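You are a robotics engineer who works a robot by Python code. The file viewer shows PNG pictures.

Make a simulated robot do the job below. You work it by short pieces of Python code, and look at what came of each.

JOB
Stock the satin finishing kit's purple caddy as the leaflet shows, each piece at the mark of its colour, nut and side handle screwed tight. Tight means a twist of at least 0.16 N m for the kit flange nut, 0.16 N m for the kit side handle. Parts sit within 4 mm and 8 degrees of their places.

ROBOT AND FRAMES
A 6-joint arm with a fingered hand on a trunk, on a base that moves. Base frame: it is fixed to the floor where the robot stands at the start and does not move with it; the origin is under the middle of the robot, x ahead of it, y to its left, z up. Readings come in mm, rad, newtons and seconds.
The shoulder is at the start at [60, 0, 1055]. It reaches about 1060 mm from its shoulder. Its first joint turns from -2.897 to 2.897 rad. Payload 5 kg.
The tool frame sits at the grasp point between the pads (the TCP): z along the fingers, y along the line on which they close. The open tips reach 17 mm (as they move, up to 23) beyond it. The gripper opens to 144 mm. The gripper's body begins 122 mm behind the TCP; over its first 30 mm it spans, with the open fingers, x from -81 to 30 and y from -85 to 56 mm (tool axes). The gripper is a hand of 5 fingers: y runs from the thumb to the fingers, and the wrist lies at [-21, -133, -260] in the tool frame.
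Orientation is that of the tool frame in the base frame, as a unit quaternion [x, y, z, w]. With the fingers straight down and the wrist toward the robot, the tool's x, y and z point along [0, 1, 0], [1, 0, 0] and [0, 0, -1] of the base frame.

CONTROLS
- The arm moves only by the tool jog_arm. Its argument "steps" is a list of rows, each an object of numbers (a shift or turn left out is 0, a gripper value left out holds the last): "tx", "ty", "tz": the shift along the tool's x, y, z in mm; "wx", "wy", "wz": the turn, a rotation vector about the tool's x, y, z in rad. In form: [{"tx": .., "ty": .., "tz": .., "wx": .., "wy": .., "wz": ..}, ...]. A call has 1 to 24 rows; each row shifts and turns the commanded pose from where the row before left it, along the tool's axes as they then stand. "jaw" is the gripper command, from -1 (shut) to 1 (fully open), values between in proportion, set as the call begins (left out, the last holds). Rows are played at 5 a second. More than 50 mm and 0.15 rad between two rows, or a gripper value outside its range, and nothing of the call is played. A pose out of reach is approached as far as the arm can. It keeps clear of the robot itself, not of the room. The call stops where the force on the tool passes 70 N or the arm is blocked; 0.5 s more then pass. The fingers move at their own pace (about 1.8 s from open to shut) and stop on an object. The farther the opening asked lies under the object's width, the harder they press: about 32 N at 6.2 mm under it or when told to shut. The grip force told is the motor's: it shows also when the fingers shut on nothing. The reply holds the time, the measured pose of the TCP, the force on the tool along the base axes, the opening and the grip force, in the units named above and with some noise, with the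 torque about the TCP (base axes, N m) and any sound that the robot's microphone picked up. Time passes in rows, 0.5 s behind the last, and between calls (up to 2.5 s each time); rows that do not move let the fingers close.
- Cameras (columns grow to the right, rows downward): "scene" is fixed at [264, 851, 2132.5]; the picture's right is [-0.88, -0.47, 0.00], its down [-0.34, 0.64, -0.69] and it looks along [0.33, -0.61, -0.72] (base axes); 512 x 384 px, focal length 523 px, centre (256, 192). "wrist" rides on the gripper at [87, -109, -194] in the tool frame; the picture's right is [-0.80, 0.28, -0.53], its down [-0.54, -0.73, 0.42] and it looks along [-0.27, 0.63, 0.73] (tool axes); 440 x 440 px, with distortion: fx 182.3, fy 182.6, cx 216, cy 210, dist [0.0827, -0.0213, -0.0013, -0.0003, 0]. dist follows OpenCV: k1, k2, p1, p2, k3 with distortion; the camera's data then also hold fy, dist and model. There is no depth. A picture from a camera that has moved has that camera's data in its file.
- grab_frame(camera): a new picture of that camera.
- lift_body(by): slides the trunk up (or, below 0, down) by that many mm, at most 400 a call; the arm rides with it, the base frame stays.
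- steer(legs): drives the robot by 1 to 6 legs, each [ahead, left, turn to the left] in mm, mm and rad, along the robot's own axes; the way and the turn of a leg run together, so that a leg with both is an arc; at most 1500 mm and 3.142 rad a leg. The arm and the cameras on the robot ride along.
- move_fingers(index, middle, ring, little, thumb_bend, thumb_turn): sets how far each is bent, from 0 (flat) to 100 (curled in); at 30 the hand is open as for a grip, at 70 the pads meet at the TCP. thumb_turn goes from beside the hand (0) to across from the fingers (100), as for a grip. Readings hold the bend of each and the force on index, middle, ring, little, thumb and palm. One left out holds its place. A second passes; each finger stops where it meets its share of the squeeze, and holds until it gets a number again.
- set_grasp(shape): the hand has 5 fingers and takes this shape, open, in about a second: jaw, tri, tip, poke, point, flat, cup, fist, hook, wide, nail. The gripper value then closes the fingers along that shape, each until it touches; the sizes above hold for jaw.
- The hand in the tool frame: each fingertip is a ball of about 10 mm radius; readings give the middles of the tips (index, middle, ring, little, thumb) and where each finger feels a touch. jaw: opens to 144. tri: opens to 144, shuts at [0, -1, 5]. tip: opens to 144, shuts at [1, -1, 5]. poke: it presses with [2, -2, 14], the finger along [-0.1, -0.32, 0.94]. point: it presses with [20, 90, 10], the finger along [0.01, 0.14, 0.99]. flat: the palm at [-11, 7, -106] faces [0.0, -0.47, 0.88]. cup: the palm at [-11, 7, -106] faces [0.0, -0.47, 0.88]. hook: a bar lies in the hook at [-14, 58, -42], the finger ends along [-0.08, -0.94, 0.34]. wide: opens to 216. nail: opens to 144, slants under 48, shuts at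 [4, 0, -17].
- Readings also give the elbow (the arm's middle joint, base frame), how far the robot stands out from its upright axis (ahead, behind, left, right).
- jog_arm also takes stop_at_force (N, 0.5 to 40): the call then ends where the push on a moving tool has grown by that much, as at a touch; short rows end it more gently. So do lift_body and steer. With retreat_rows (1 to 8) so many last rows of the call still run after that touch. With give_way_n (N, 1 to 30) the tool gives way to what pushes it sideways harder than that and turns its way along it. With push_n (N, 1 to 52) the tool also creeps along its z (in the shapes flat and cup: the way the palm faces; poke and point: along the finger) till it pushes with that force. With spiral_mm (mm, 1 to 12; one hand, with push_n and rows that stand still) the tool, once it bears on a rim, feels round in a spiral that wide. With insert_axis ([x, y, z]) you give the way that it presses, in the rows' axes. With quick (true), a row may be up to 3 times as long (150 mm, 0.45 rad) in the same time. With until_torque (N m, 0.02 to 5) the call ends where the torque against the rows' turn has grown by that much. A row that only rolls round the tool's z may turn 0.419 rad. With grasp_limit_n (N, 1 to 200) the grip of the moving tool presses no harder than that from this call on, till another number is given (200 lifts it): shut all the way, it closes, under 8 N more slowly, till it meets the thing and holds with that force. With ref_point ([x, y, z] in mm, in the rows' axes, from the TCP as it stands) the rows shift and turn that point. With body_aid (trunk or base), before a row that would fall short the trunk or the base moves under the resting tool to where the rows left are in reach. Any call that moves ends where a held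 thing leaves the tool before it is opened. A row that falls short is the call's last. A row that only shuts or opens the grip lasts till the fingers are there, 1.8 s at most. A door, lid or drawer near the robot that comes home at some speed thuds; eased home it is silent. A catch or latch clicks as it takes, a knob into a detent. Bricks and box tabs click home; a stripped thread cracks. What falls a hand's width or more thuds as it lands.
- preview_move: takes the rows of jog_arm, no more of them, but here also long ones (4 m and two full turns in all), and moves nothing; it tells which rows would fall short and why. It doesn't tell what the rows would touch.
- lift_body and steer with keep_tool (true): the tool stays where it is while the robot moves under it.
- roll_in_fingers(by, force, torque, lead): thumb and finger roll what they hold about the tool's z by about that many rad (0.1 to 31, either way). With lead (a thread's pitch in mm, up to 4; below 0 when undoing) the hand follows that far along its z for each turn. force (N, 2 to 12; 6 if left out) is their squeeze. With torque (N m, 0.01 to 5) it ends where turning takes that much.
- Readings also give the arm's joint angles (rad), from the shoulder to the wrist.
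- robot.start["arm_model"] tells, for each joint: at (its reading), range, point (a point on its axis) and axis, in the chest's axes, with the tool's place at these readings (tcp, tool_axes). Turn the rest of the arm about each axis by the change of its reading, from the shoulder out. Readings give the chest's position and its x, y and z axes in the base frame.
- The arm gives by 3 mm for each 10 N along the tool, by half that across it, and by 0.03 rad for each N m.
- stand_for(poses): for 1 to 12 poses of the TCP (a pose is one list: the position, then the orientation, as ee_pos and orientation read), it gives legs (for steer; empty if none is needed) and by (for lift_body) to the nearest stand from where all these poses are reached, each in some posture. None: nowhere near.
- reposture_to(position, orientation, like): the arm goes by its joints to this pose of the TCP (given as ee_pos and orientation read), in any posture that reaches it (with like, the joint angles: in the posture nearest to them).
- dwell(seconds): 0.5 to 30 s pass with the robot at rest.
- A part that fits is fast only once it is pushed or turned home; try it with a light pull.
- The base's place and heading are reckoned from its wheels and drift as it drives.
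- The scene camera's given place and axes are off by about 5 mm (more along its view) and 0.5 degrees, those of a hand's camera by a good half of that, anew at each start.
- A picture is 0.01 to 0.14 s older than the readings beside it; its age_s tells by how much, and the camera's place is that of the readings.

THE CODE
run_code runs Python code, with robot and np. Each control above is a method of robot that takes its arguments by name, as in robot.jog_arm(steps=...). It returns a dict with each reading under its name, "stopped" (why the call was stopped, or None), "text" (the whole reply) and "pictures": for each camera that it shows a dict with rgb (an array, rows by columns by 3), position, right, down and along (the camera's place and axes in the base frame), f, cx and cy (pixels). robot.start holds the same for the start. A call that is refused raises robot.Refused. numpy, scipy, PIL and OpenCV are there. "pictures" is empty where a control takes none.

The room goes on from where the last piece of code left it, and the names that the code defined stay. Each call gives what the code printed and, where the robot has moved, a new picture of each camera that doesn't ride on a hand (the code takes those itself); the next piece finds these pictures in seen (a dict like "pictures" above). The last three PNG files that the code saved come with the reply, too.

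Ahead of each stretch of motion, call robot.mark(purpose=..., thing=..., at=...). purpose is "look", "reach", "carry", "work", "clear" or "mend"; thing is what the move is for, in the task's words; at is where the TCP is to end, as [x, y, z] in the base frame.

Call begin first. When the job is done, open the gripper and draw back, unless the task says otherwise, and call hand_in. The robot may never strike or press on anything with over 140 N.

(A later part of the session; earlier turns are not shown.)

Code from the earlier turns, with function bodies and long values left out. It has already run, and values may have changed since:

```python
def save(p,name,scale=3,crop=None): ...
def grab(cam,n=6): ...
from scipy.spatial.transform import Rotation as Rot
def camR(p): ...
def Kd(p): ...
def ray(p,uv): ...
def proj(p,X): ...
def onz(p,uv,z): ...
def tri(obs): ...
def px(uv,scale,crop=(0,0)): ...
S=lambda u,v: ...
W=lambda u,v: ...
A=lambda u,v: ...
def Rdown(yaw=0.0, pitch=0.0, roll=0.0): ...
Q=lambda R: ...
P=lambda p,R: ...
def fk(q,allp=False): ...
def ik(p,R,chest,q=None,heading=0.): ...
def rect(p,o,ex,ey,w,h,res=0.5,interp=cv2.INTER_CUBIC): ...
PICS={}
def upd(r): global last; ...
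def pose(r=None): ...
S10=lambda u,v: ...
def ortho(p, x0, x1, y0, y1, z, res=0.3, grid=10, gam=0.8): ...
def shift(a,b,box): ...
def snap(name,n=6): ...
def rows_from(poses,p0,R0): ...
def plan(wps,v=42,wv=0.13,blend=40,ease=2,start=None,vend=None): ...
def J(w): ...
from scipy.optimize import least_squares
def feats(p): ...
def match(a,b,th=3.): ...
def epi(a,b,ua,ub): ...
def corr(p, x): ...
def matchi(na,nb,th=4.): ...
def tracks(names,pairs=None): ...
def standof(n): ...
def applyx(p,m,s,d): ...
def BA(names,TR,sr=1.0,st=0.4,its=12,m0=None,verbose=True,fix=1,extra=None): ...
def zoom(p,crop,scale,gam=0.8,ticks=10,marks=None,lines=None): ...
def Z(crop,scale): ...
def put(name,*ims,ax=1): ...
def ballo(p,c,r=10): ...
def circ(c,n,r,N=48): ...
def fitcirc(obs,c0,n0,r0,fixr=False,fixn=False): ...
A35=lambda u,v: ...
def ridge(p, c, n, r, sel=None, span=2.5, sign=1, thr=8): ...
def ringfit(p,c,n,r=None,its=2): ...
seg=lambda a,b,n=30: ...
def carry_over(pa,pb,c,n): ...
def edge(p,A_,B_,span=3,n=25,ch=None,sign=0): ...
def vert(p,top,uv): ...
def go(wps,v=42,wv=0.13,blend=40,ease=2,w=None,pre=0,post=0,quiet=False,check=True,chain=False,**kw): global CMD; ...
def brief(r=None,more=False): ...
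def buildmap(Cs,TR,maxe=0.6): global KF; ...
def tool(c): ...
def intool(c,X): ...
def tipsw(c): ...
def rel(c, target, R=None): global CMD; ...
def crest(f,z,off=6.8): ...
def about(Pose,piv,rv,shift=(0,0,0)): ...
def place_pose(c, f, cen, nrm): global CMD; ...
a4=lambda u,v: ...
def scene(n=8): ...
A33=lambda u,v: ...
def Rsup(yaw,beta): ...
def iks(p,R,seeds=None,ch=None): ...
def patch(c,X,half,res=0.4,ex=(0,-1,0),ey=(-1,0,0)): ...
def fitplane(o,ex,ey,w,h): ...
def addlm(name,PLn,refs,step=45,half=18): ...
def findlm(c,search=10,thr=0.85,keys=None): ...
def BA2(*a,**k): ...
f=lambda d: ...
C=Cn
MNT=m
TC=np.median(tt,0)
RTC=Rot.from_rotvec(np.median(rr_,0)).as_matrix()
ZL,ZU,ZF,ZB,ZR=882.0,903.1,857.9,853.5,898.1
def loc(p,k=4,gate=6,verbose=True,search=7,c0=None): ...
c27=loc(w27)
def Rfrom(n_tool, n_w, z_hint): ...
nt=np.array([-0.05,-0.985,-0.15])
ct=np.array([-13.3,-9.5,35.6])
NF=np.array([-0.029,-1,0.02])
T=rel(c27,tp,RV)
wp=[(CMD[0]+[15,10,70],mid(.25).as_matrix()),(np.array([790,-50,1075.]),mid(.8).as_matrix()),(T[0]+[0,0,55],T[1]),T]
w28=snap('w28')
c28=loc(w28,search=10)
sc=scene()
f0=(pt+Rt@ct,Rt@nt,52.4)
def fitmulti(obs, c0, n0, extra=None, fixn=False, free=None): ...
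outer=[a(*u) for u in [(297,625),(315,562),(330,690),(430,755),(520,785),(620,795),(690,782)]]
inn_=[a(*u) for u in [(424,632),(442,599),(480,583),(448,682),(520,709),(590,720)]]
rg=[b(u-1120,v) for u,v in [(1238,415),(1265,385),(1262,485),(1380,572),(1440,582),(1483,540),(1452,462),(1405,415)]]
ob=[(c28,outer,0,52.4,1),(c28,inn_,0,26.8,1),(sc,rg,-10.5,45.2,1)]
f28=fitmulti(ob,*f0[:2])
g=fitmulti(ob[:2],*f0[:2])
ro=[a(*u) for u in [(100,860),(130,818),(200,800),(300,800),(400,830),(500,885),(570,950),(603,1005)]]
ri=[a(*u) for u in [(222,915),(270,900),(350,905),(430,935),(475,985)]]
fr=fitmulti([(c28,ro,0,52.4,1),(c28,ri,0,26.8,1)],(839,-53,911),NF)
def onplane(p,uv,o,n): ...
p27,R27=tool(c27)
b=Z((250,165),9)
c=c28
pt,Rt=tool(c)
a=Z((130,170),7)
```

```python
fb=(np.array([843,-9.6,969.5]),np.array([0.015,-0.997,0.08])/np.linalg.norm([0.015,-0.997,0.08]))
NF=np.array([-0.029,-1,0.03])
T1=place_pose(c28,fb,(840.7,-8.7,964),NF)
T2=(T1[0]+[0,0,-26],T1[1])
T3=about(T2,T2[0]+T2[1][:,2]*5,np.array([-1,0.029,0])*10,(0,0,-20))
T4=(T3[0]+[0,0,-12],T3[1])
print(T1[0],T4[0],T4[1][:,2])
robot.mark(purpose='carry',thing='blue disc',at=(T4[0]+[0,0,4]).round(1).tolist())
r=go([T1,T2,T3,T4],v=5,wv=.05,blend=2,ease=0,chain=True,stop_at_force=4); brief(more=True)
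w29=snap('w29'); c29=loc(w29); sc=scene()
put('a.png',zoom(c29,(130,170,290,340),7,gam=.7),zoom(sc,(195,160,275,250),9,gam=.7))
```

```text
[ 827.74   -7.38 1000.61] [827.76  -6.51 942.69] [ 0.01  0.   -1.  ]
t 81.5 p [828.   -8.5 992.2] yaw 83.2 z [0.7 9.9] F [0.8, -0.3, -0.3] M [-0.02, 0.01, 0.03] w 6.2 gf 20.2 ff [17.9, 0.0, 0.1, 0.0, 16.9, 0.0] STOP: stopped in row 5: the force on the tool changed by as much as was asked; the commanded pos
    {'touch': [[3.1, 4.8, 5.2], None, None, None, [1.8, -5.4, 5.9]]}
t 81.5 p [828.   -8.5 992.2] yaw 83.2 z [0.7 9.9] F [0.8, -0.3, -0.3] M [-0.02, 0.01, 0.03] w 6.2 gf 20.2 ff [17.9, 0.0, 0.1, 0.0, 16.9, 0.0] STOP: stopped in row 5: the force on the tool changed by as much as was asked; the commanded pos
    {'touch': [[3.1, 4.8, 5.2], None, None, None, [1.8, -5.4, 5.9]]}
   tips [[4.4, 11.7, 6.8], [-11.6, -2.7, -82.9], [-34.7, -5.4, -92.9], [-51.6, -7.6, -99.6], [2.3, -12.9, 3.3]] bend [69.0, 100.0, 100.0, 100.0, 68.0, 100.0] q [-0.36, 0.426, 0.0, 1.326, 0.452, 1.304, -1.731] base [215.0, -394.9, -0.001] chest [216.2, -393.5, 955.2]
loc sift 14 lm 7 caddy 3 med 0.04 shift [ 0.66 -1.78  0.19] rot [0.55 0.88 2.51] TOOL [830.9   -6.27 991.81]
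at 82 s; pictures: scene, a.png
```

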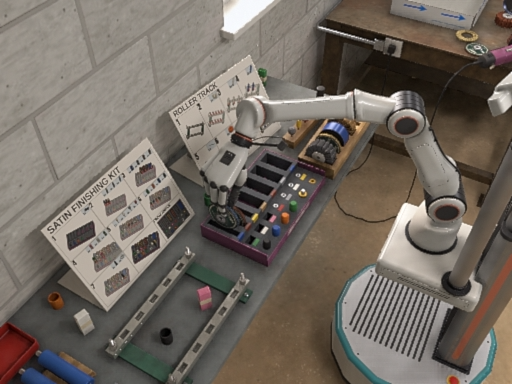

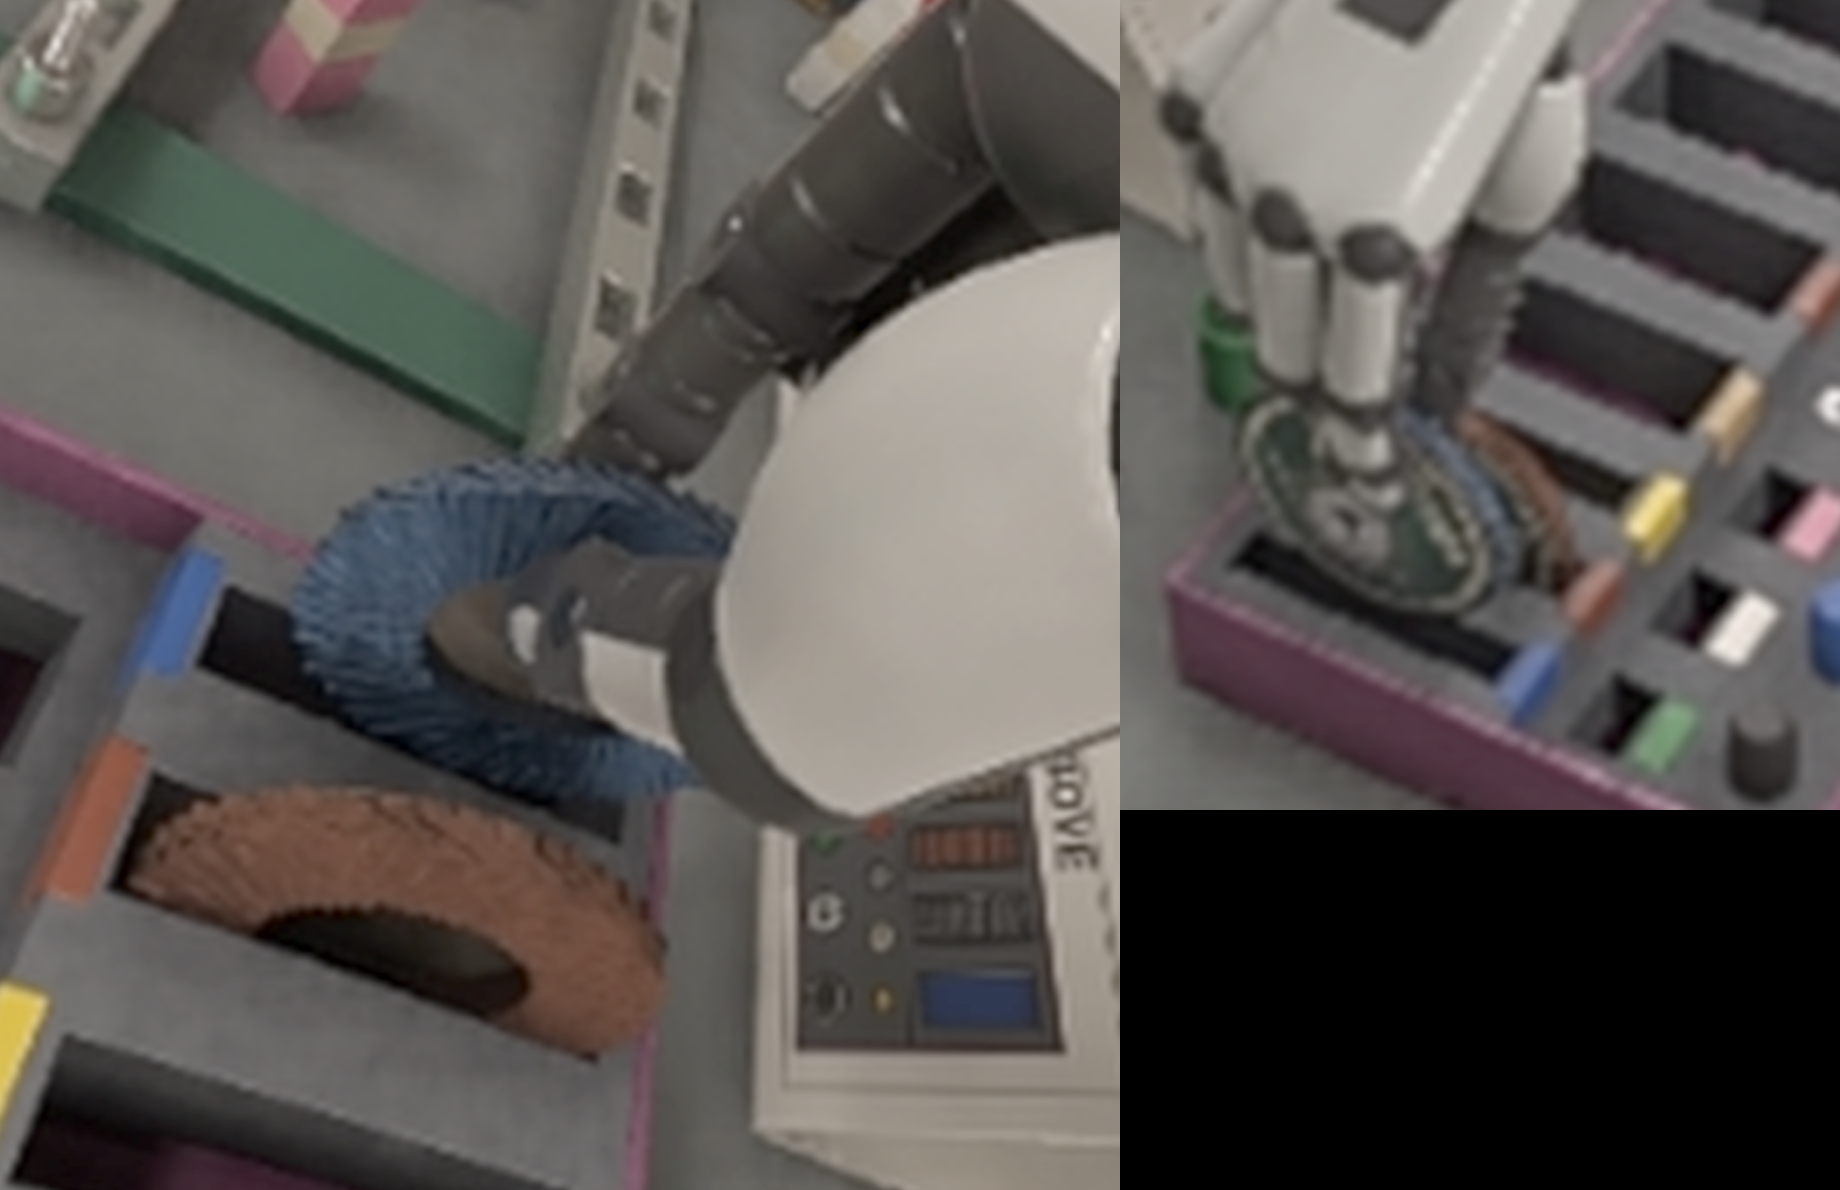

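```python
CMD=None
T1=rel(c29,(830.5,-2.8,993.5))
T2=(T1[0]+[0,0,-20],T1[1])
T3=about(T2,T2[0]+T2[1][:,2]*5,np.array([-1,0.029,0])*10,(0,0,-20))
T4=(T3[0]+[0,0,-12],T3[1])
r=go([T1,T2,T3,T4],v=5,wv=.05,blend=1,ease=0,chain=True,stop_at_force=4); brief(more=True)
w30=snap('w30'); c30=loc(w30); sc=scene()
put('a.png',zoom(c30,(130,170,290,340),7,gam=.7),zoom(sc,(195,160,275,250),9,gam=.7))
```

```text
t 84.0 p [827.3  -4.2 961.7] yaw 83.1 z [0.4 3.5] F [1.1, 1.0, -1.5] M [0.07, -0.02, 0.05] w 6.7 gf 19.8 ff [19.5, 0.1, 0.0, 0.0, 16.7, 0.0] STOP: stopped in row 10: the force on the tool changed by as much as was asked; the commanded po
    {'touch': [[2.0, 4.8, 7.0], None, None, None, [2.3, -6.2, 5.2]]}
t 84.0 p [827.3  -4.2 961.7] yaw 83.1 z [0.4 3.5] F [1.1, 1.0, -1.5] M [0.07, -0.02, 0.05] w 6.7 gf 19.8 ff [19.5, 0.1, 0.0, 0.0, 16.7, 0.0] STOP: stopped in row 10: the force on the tool changed by as much as was asked; the commanded po
    {'touch': [[2.0, 4.8, 7.0], None, None, None, [2.3, -6.2, 5.2]]}
   tips [[3.3, 11.2, 4.7], [-11.6, -2.7, -82.9], [-34.7, -5.4, -92.9], [-51.6, -7.6, -99.6], [0.1, -13.9, 4.2]] bend [69.0, 100.0, 100.0, 100.0, 68.0, 100.0] q [-0.407, 0.461, 0.0, 1.306, 0.339, 1.274, -1.644] base [215.0, -394.9, -0.001] chest [216.3, -393.3, 955.2]
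loc sift 8 lm 6 caddy 3 med 0.06 shift [1.43 0.73 0.78] rot [-0.19 -1.49  0.99] TOOL [829.52  -2.74 960.87]
at 84 s; pictures: scene, a.png
```

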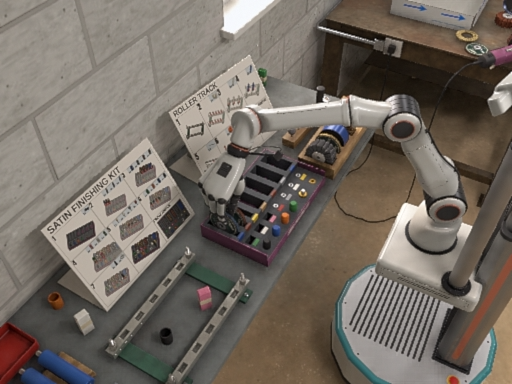

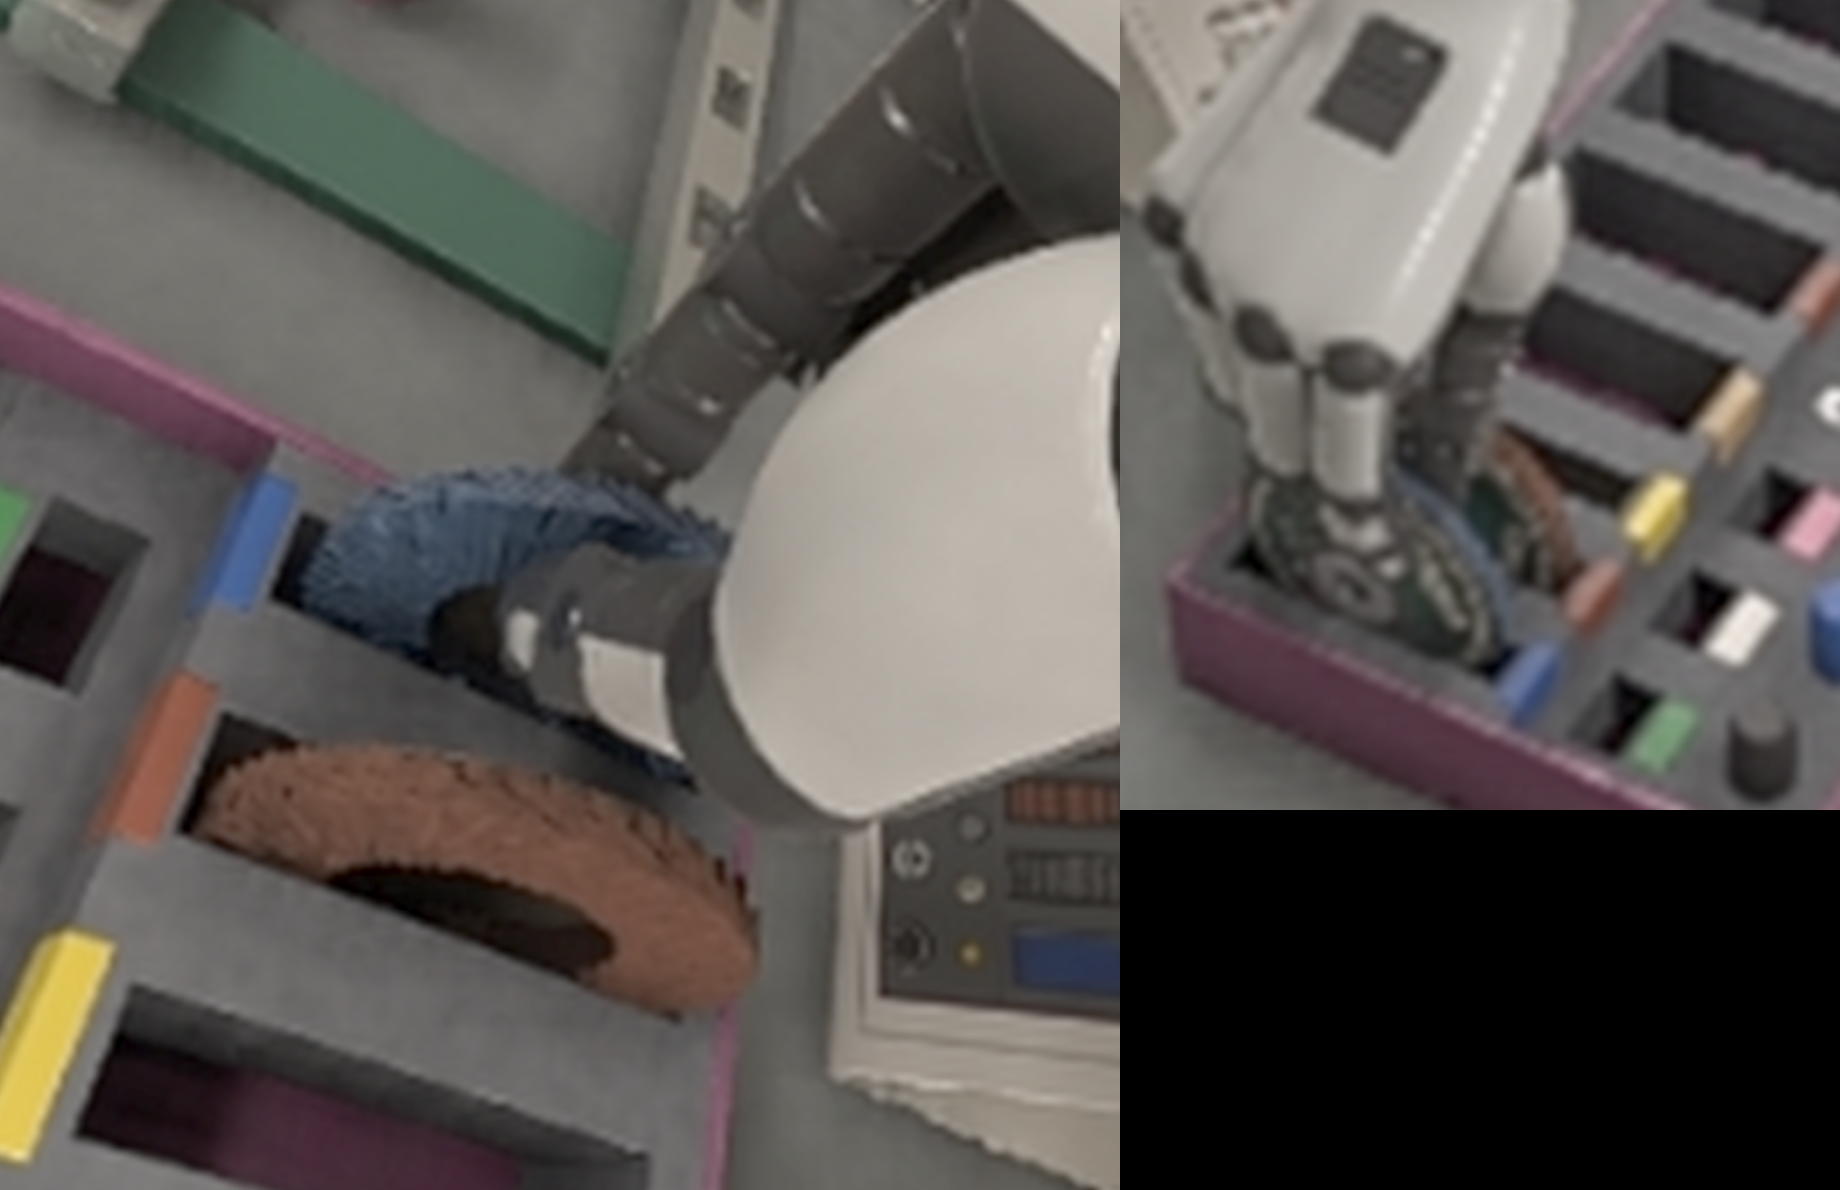

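```python
def wrow(d):
    t=pose()[1].T@np.array(d,float); return dict(tx=float(t[0]),ty=float(t[1]),tz=float(t[2]))
robot.mark(purpose='work',thing='blue disc',at=[828,-5.5,947])
r=upd(robot.jog_arm(steps=[wrow((0.3,-1.5,0))]+[{'tx':0.}]*11,push_n=5,jaw=-1,grasp_limit_n=12)); CMD=None; brief(more=True)
w31=snap('w31'); c31=loc(w31); sc=scene()
put('a.png',zoom(c31,(130,170,290,340),7,gam=.7),zoom(sc,(195,160,275,250),9,gam=.7))
```

```text
t 86.7 p [828.4  -5.6 946.2] yaw 83.1 z [0.4 3.5] F [0.0, -3.2, 1.6] M [0.05, 0.0, 0.07] w 6.5 gf 12.0 ff [11.2, 0.0, 0.1, 0.0, 12.1, 0.0] STOP: 
    {'mean force': [0.05, -0.65, 0.32], 'touch': [[0.2, 5.0, 7.0], None, None, None, [1.8, -6.2, 5.4]]}
   tips [[1.6, 12.2, 5.3], [-11.5, -2.8, -83.9], [-34.7, -5.4, -92.9], [-51.6, -7.6, -99.6], [0.1, -13.9, 4.2]] bend [69.0, 100.0, 100.0, 100.0, 68.0, 100.0] q [-0.405, 0.469, 0.0, 1.328, 0.356, 1.248, -1.658] base [215.0, -394.9, -0.001] chest [216.2, -393.6, 955.3]
loc sift 13 lm 4 caddy 3 med 0.06 shift [ 1.55 -0.09 -1.12] rot [-0.04 -1.85  1.4 ] TOOL [830.22  -3.46 946.94]
at 87 s; pictures: scene, a.png
```

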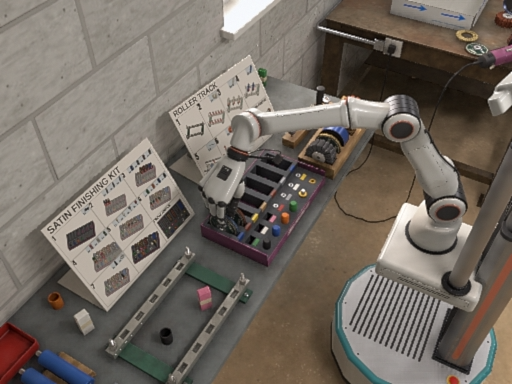

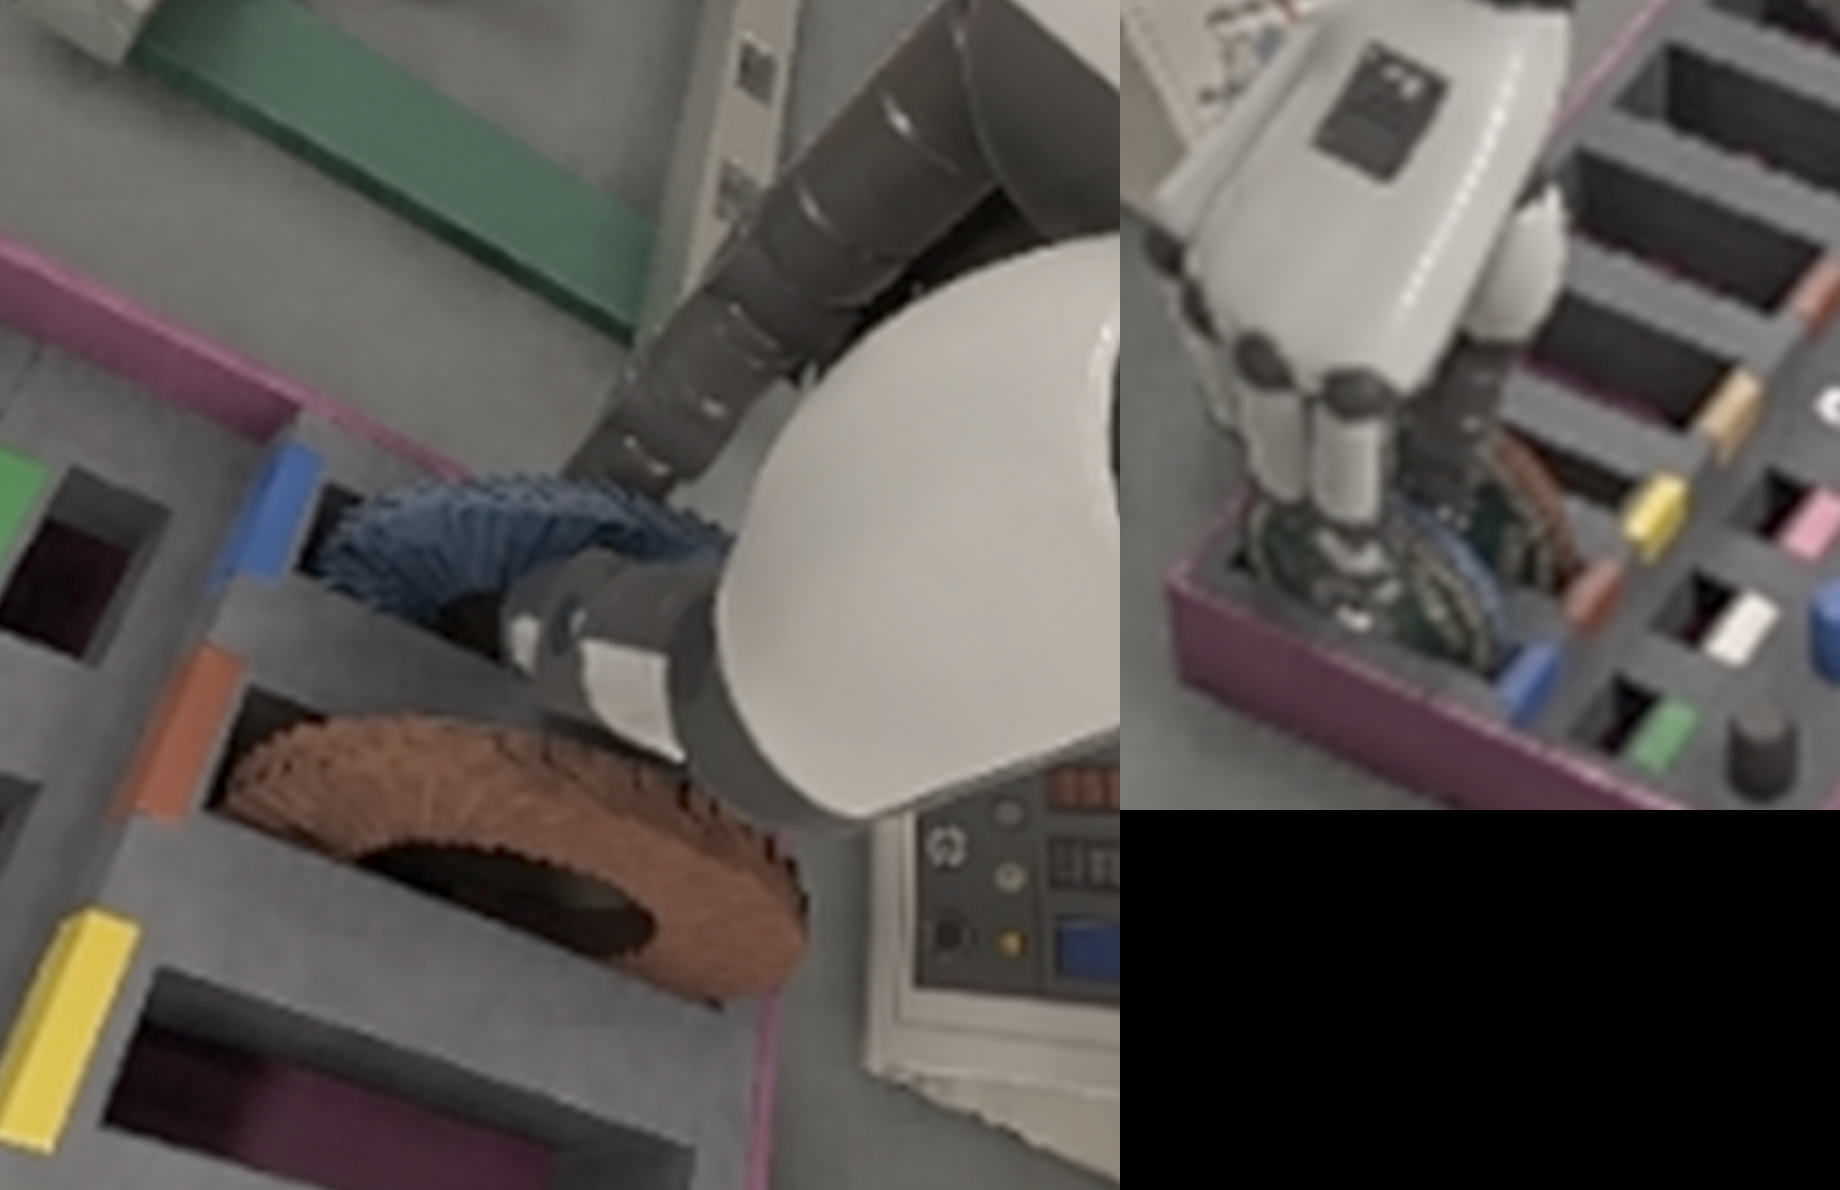

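```python
a=Z((0,60),5); a6=lambda u,v:px((u,v),6)
c13=C['w13']
yo=[a(*u) for u in [(190,770),(165,745),(160,690),(190,600),(260,500),(350,430),(440,392),(500,395),(535,440),(535,490)]]
yi=[a(*u) for u in [(285,685),(278,640),(320,575),(390,510),(445,487),(470,510),(465,560)]]
yi2=[a6(*u) for u in [(500,690),(503,650),(535,600),(580,572),(608,595)]]
yi1=[a6(*u) for u in [(498,905),(505,865),(540,820),(575,798),(594,820)]]
fy=fitcirc([(c13,yi),(C['w2'],yi2),(C['w1'],yi1)],(705,-505,910),(-.02,-1,.03),26); print(fy)
print(fitcirc([(c13,yo)],fy[0],fy[1],50,fixr=True))
put('a.png',zoom(c13,(10,120,130,230),8,gam=.7,lines=[circ(*fy[:3]),circ(fy[0],fy[1],50)]),ortho(c13,640,780,-545,-455,ZR,0.16))
for yaw,lean in ((88.7,0),(88.7,15),(88.7,-15)):
    R=Rot.from_euler('y',-lean,degrees=True).as_matrix()@Rdown(yaw); print(lean,iks((706,-500,955),R))
```

```text
(array([ 706.98, -505.52,  906.55]), array([-0.01, -1.  ,  0.02]), np.float64(26.861525894221128), np.float64(0.792118068964496))
(array([ 710.03, -503.06,  902.41]), array([-0.03, -1.  ,  0.07]), np.float64(49.999999701679805), np.float64(0.5169308667244163))
0 [array([ 0.49,  0.19,  0.  ,  1.67, -0.07,  1.96, -2.76]), array([ 0.49,  0.19,  0.  ,  1.67, -1.94, -1.96,  1.66])]
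15 [array([ 0.56,  0.03,  0.  ,  1.87,  0.15,  1.74, -2.9 ]), array([ 0.56,  0.03,  0.  ,  1.87, -1.92, -1.74,  1.32])]
-15 [array([ 0.44,  0.36,  0.  ,  1.47, -0.3 ,  2.23, -2.71]), array([ 0.44,  0.36,  0.  ,  1.47, -1.85, -2.23,  2.03])]
at 87 s; pictures: a.png
```

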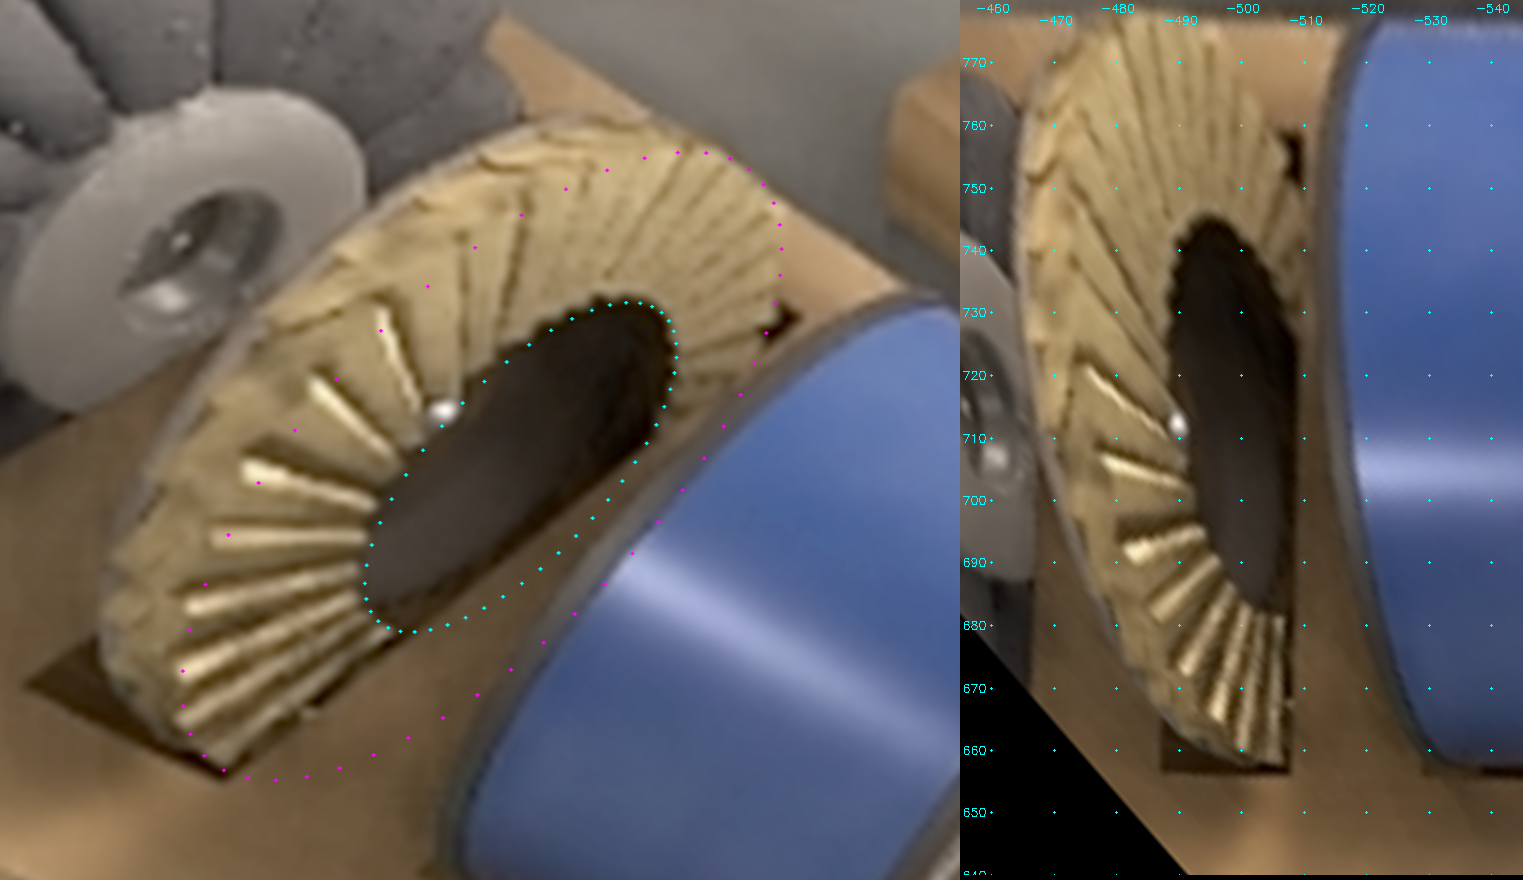

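```python
RP=Rdown(88.8)
CMD=None; T=rel(c31,(707,-498,985),RP); CMD0=CMD
robot.mark(purpose='clear',thing='blue disc',at=[828,-5.5,1000])
r=go([(CMD[0]+[0,0,50],CMD[1])],v=20,w=15,pre=2,ease=1,chain=True)
w32=snap('w32'); c32=loc(w32); sc=scene()
put('a.png',zoom(c32,(100,170,290,360),6,gam=.7),zoom(sc,(195,160,275,250),9,gam=.7))
robot.mark(purpose='reach',thing='yellow disc',at=T[0].round(1).tolist())
r=go([(T[0]+[0,0,20],T[1]),T],v=46,blend=18,w=17,chain=True); brief(more=True)
w33=snap('w33'); c33=loc(w33,k=8); sc=scene()
put('b.png',zoom(c33,(100,130,300,360),5,gam=.7,lines=[circ(*fy[:3]),circ(fy[0],fy[1],50)]),zoom(sc,(290,80,380,175),9,gam=.7))
```

```text
t 89.6 p [828.5  -5.3 996.4] yaw 83.0 z [0.4 3.5] F [-0.2, 0.2, 0.8] M [0.03, 0.0, 0.0] w 12.2 gf 0.1 ff [0.1, 0.0, 0.1, 0.0, 0.0, 0.1] STOP: 
loc sift 15 lm 6 caddy 3 med 0.08 shift [ 0.42 -0.18  0.6 ] rot [ 0.02  0.93 -0.21] TOOL [830.18  -3.61 996.17]
t 93.4 p [ 702.  -501.1  981.6] yaw 88.7 z [0.2 0.1] F [-0.6, 1.1, 0.0] M [-0.02, 0.04, 0.02] w 13.0 gf 0.0 ff [0.0, 0.0, 0.0, 0.1, 0.0, 0.1] STOP: 
t 93.4 p [ 702.  -501.1  981.6] yaw 88.7 z [0.2 0.1] F [-0.6, 1.1, 0.0] M [-0.02, 0.04, 0.02] w 13.0 gf 0.0 ff [0.0, 0.0, 0.0, 0.1, 0.0, 0.1] STOP: 
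   tips [[1.3, 17.6, 6.2], [-13.6, -4.7, -67.2], [-35.1, -9.7, -77.7], [-52.1, -11.1, -87.9], [0.0, -20.3, 5.5]] bend [64.0, 93.0, 95.0, 96.0, 66.0, 100.0] q [0.492, 0.166, 0.0, 1.635, -0.106, 2.03, -2.766] base [215.0, -394.9, -0.001] chest [215.8, -393.8, 956.2]
loc sift 47 lm 28 caddy 5 med 0.1 shift [ 2.44  0.33 -0.55] rot [ 0.58 -0.16  2.44] TOOL [ 706.29 -497.07  981.55]
at 93 s; pictures: scene, a.png, b.png
```

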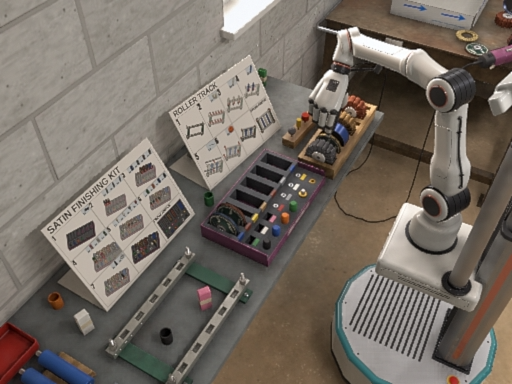

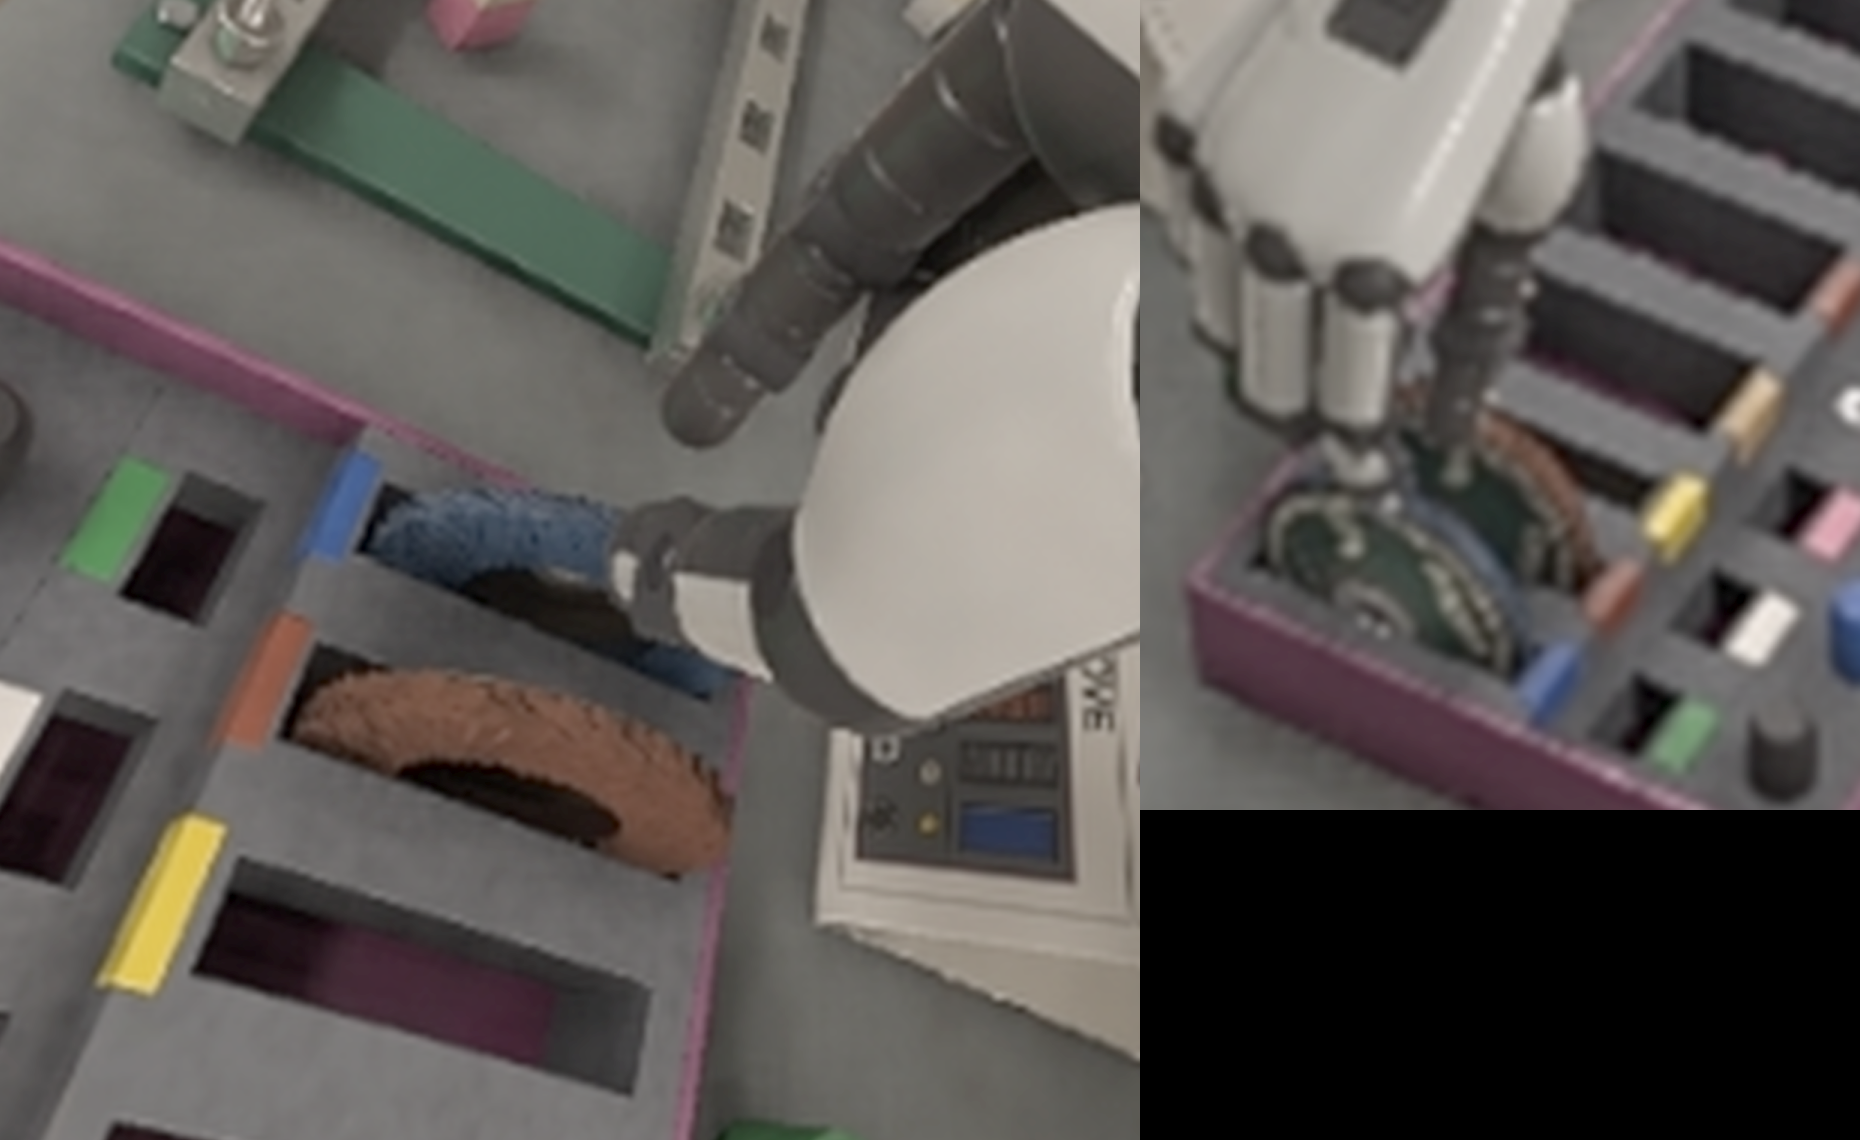

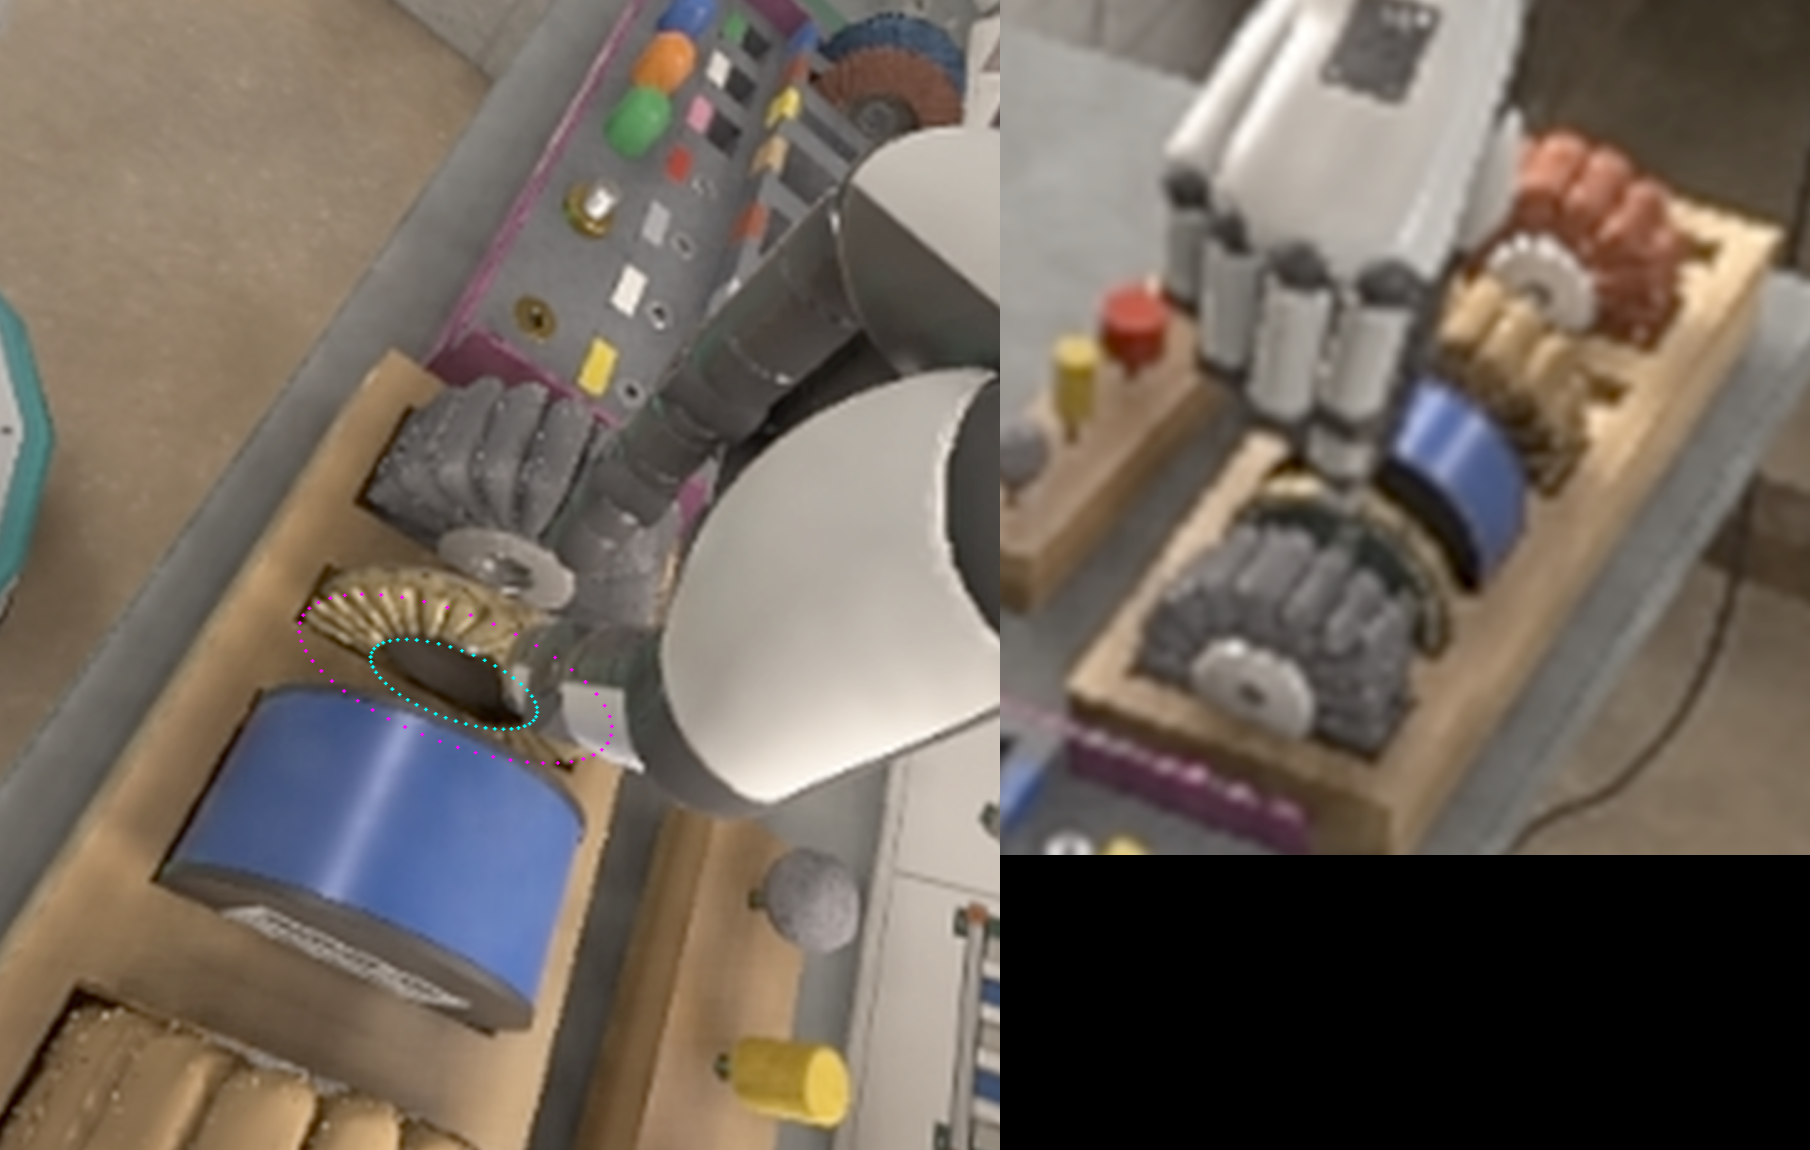

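```python
Am=[];bm=[]
for n,p in PICS.items():
    if 'ee' not in p or n in('w1','w3'): continue
    pe,Re=p['ee']; Rg=camR(p)@Rot.from_rotvec(np.array([-610.4,800.5,2483.3])/1000).as_matrix().T
    print(n,pe-(p['position']-Rg@np.array([87,-109,-194.])),Rot.from_matrix(Re@Rg.T).as_rotvec()*1000)
    Am.append(np.c_[Rg,np.eye(3)]);bm.append(p['position']-pe)
x=np.linalg.lstsq(np.vstack(Am),np.concatenate(bm),rcond=None)[0]; print(x)
```

```text
w0 [ 0.33 -2.22 -0.2 ] [-0.68  0.53 -0.77]
w2 [ 2.14 -1.69  1.39] [ 0.73 -1.89  0.6 ]
w3b [ 0.21 -1.57  2.15] [ 0.87 -1.42 -1.61]
w4 [-0.32 -2.54  0.16] [-0.37  0.73  0.84]
w5 [ 0.77 -1.87  0.9 ] [ 1.84  1.55 -0.42]
w6 [ 0.05 -1.9  -0.01] [ 0.57  0.34 -1.72]
w7 [ 0.44 -1.39  1.46] [-2.86 -1.19  1.51]
w8 [-0.84 -2.26  0.88] [ 2.49 -1.64 -0.01]
w9 [-0.99 -3.14 -0.55] [-0.22  1.86  1.77]
w10 [ 1.52 -1.12 -0.1 ] [ 0.15 -0.42 -2.19]
w11 [ 0.74 -2.45 -0.47] [2.66 1.33 0.86]
w12 [ 1.29 -1.7  -0.4 ] [-0.67 -0.06  2.02]
w13 [ 1.75 -1.59 -1.27] [ 0.37  2.74 -0.37]
w14 [ 0.78 -1.49  0.51] [ 2.12 -1.44  0.94]
w15 [ 1.34 -3.11  0.84] [ 0.01  1.5  -1.43]
w16 [ 1.23 -2.98  1.  ] [-0.05  1.52 -1.47]
w17 [ 0.73 -2.66  0.59] [ 0.05  1.5  -1.49]
w18 [ 0.55 -2.82 -0.82] [-0.3  -0.   -2.36]
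w19 [ 1.56 -2.23  1.2 ] [ 2.35 -0.1  -4.03]
w20 [-0.18 -2.87  1.45] [1.25 0.01 0.69]
w21 [ 1.48 -2.86  0.48] [ 6.85 -1.44  1.08]
w22 [ 1.48 -2.81  0.45] [ 6.85 -1.44  1.08]
w23 [ 1.13 -0.96  0.96] [ 1.17 -0.98 -1.14]
w24 [ 0.42 -0.72  0.4 ] [-1.11 -1.65 -0.88]
w25 [-1.01 -1.25 -1.25] [ 4.82  0.12 -1.22]
w26 [ 0.63 -1.17 -0.34] [ 1.57 -1.44  0.45]
w27 [-0.95 -0.83 -0.89] [-1.87  1.84 -1.02]
w28 [ 0.76 -1.59  0.97] [1.94 1.39 2.72]
w29 [-0.13 -3.71  0.87] [ 1.84  0.7  -1.06]
w30 [ 0.98 -0.64  1.54] [-1.97  0.78  0.64]
w31 [ 1.41 -2.11 -1.98] [-1.36  0.61 -0.27]
w32 [ 1.   -1.63  1.11] [ 0.71 -0.91 -0.31]
w33 [ 0.02 -3.22 -0.41] [-0.2   2.39  0.62]
[  87.48 -109.21 -193.83   -0.45    1.8    -0.17]
at 93 s; pictures: none, as the robot has not moved
```

```python
RG=Rot.from_rotvec(np.array([-610.4,800.5,2483.3])/1000).as_matrix()
def setmount(m):
    global MNT,TC,RTC
    MNT=m; TC=np.array([87.3,-109.2,-193.8])+RG@m[3:]; RTC=RG@Rot.from_rotvec(m[:3]/1000).as_matrix()
setmount(MNT); print(TC,tool(c33)[0])
T=rel(c33,(707.5,-498,950),RP)
robot.mark(purpose='reach',thing='yellow disc',at=T[0].round(1).tolist())
r=go([(T[0]+[0,0,22],T[1]),T],v=6,blend=3,ease=0,chain=True,stop_at_force=3)
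w34=snap('w34'); c34=loc(w34,k=8)
put('a.png',zoom(c34,(140,190,280,320),7,gam=.7,lines=[circ(*fy[:3]),circ(fy[0],fy[1],50)]))
```

```text
[  87.79 -111.11 -188.37] [ 704.54 -497.28  981.61]
t 95.3 p [ 707.1 -500.2  957.6] yaw 88.7 z [0.1 0.2] F [0.6, -1.1, 2.2] M [0.05, -0.01, -0.05] w 16.9 gf 0.1 ff [3.0, 0.0, 0.0, 0.0, 0.6, 0.0] STOP: stopped in row 6: the force on the tool changed by as much as was asked; the commanded pos
    {'touch': [[1.7, 36.1, -4.9], None, None, None, [-0.6, -34.0, 0.3]]}
loc sift 35 lm 21 caddy 5 med 0.13 shift [ 1.54  0.94 -0.66] rot [-3.06  0.31  1.09] TOOL [ 707.84 -497.45  956.57]
at 95 s; pictures: scene, a.png
```

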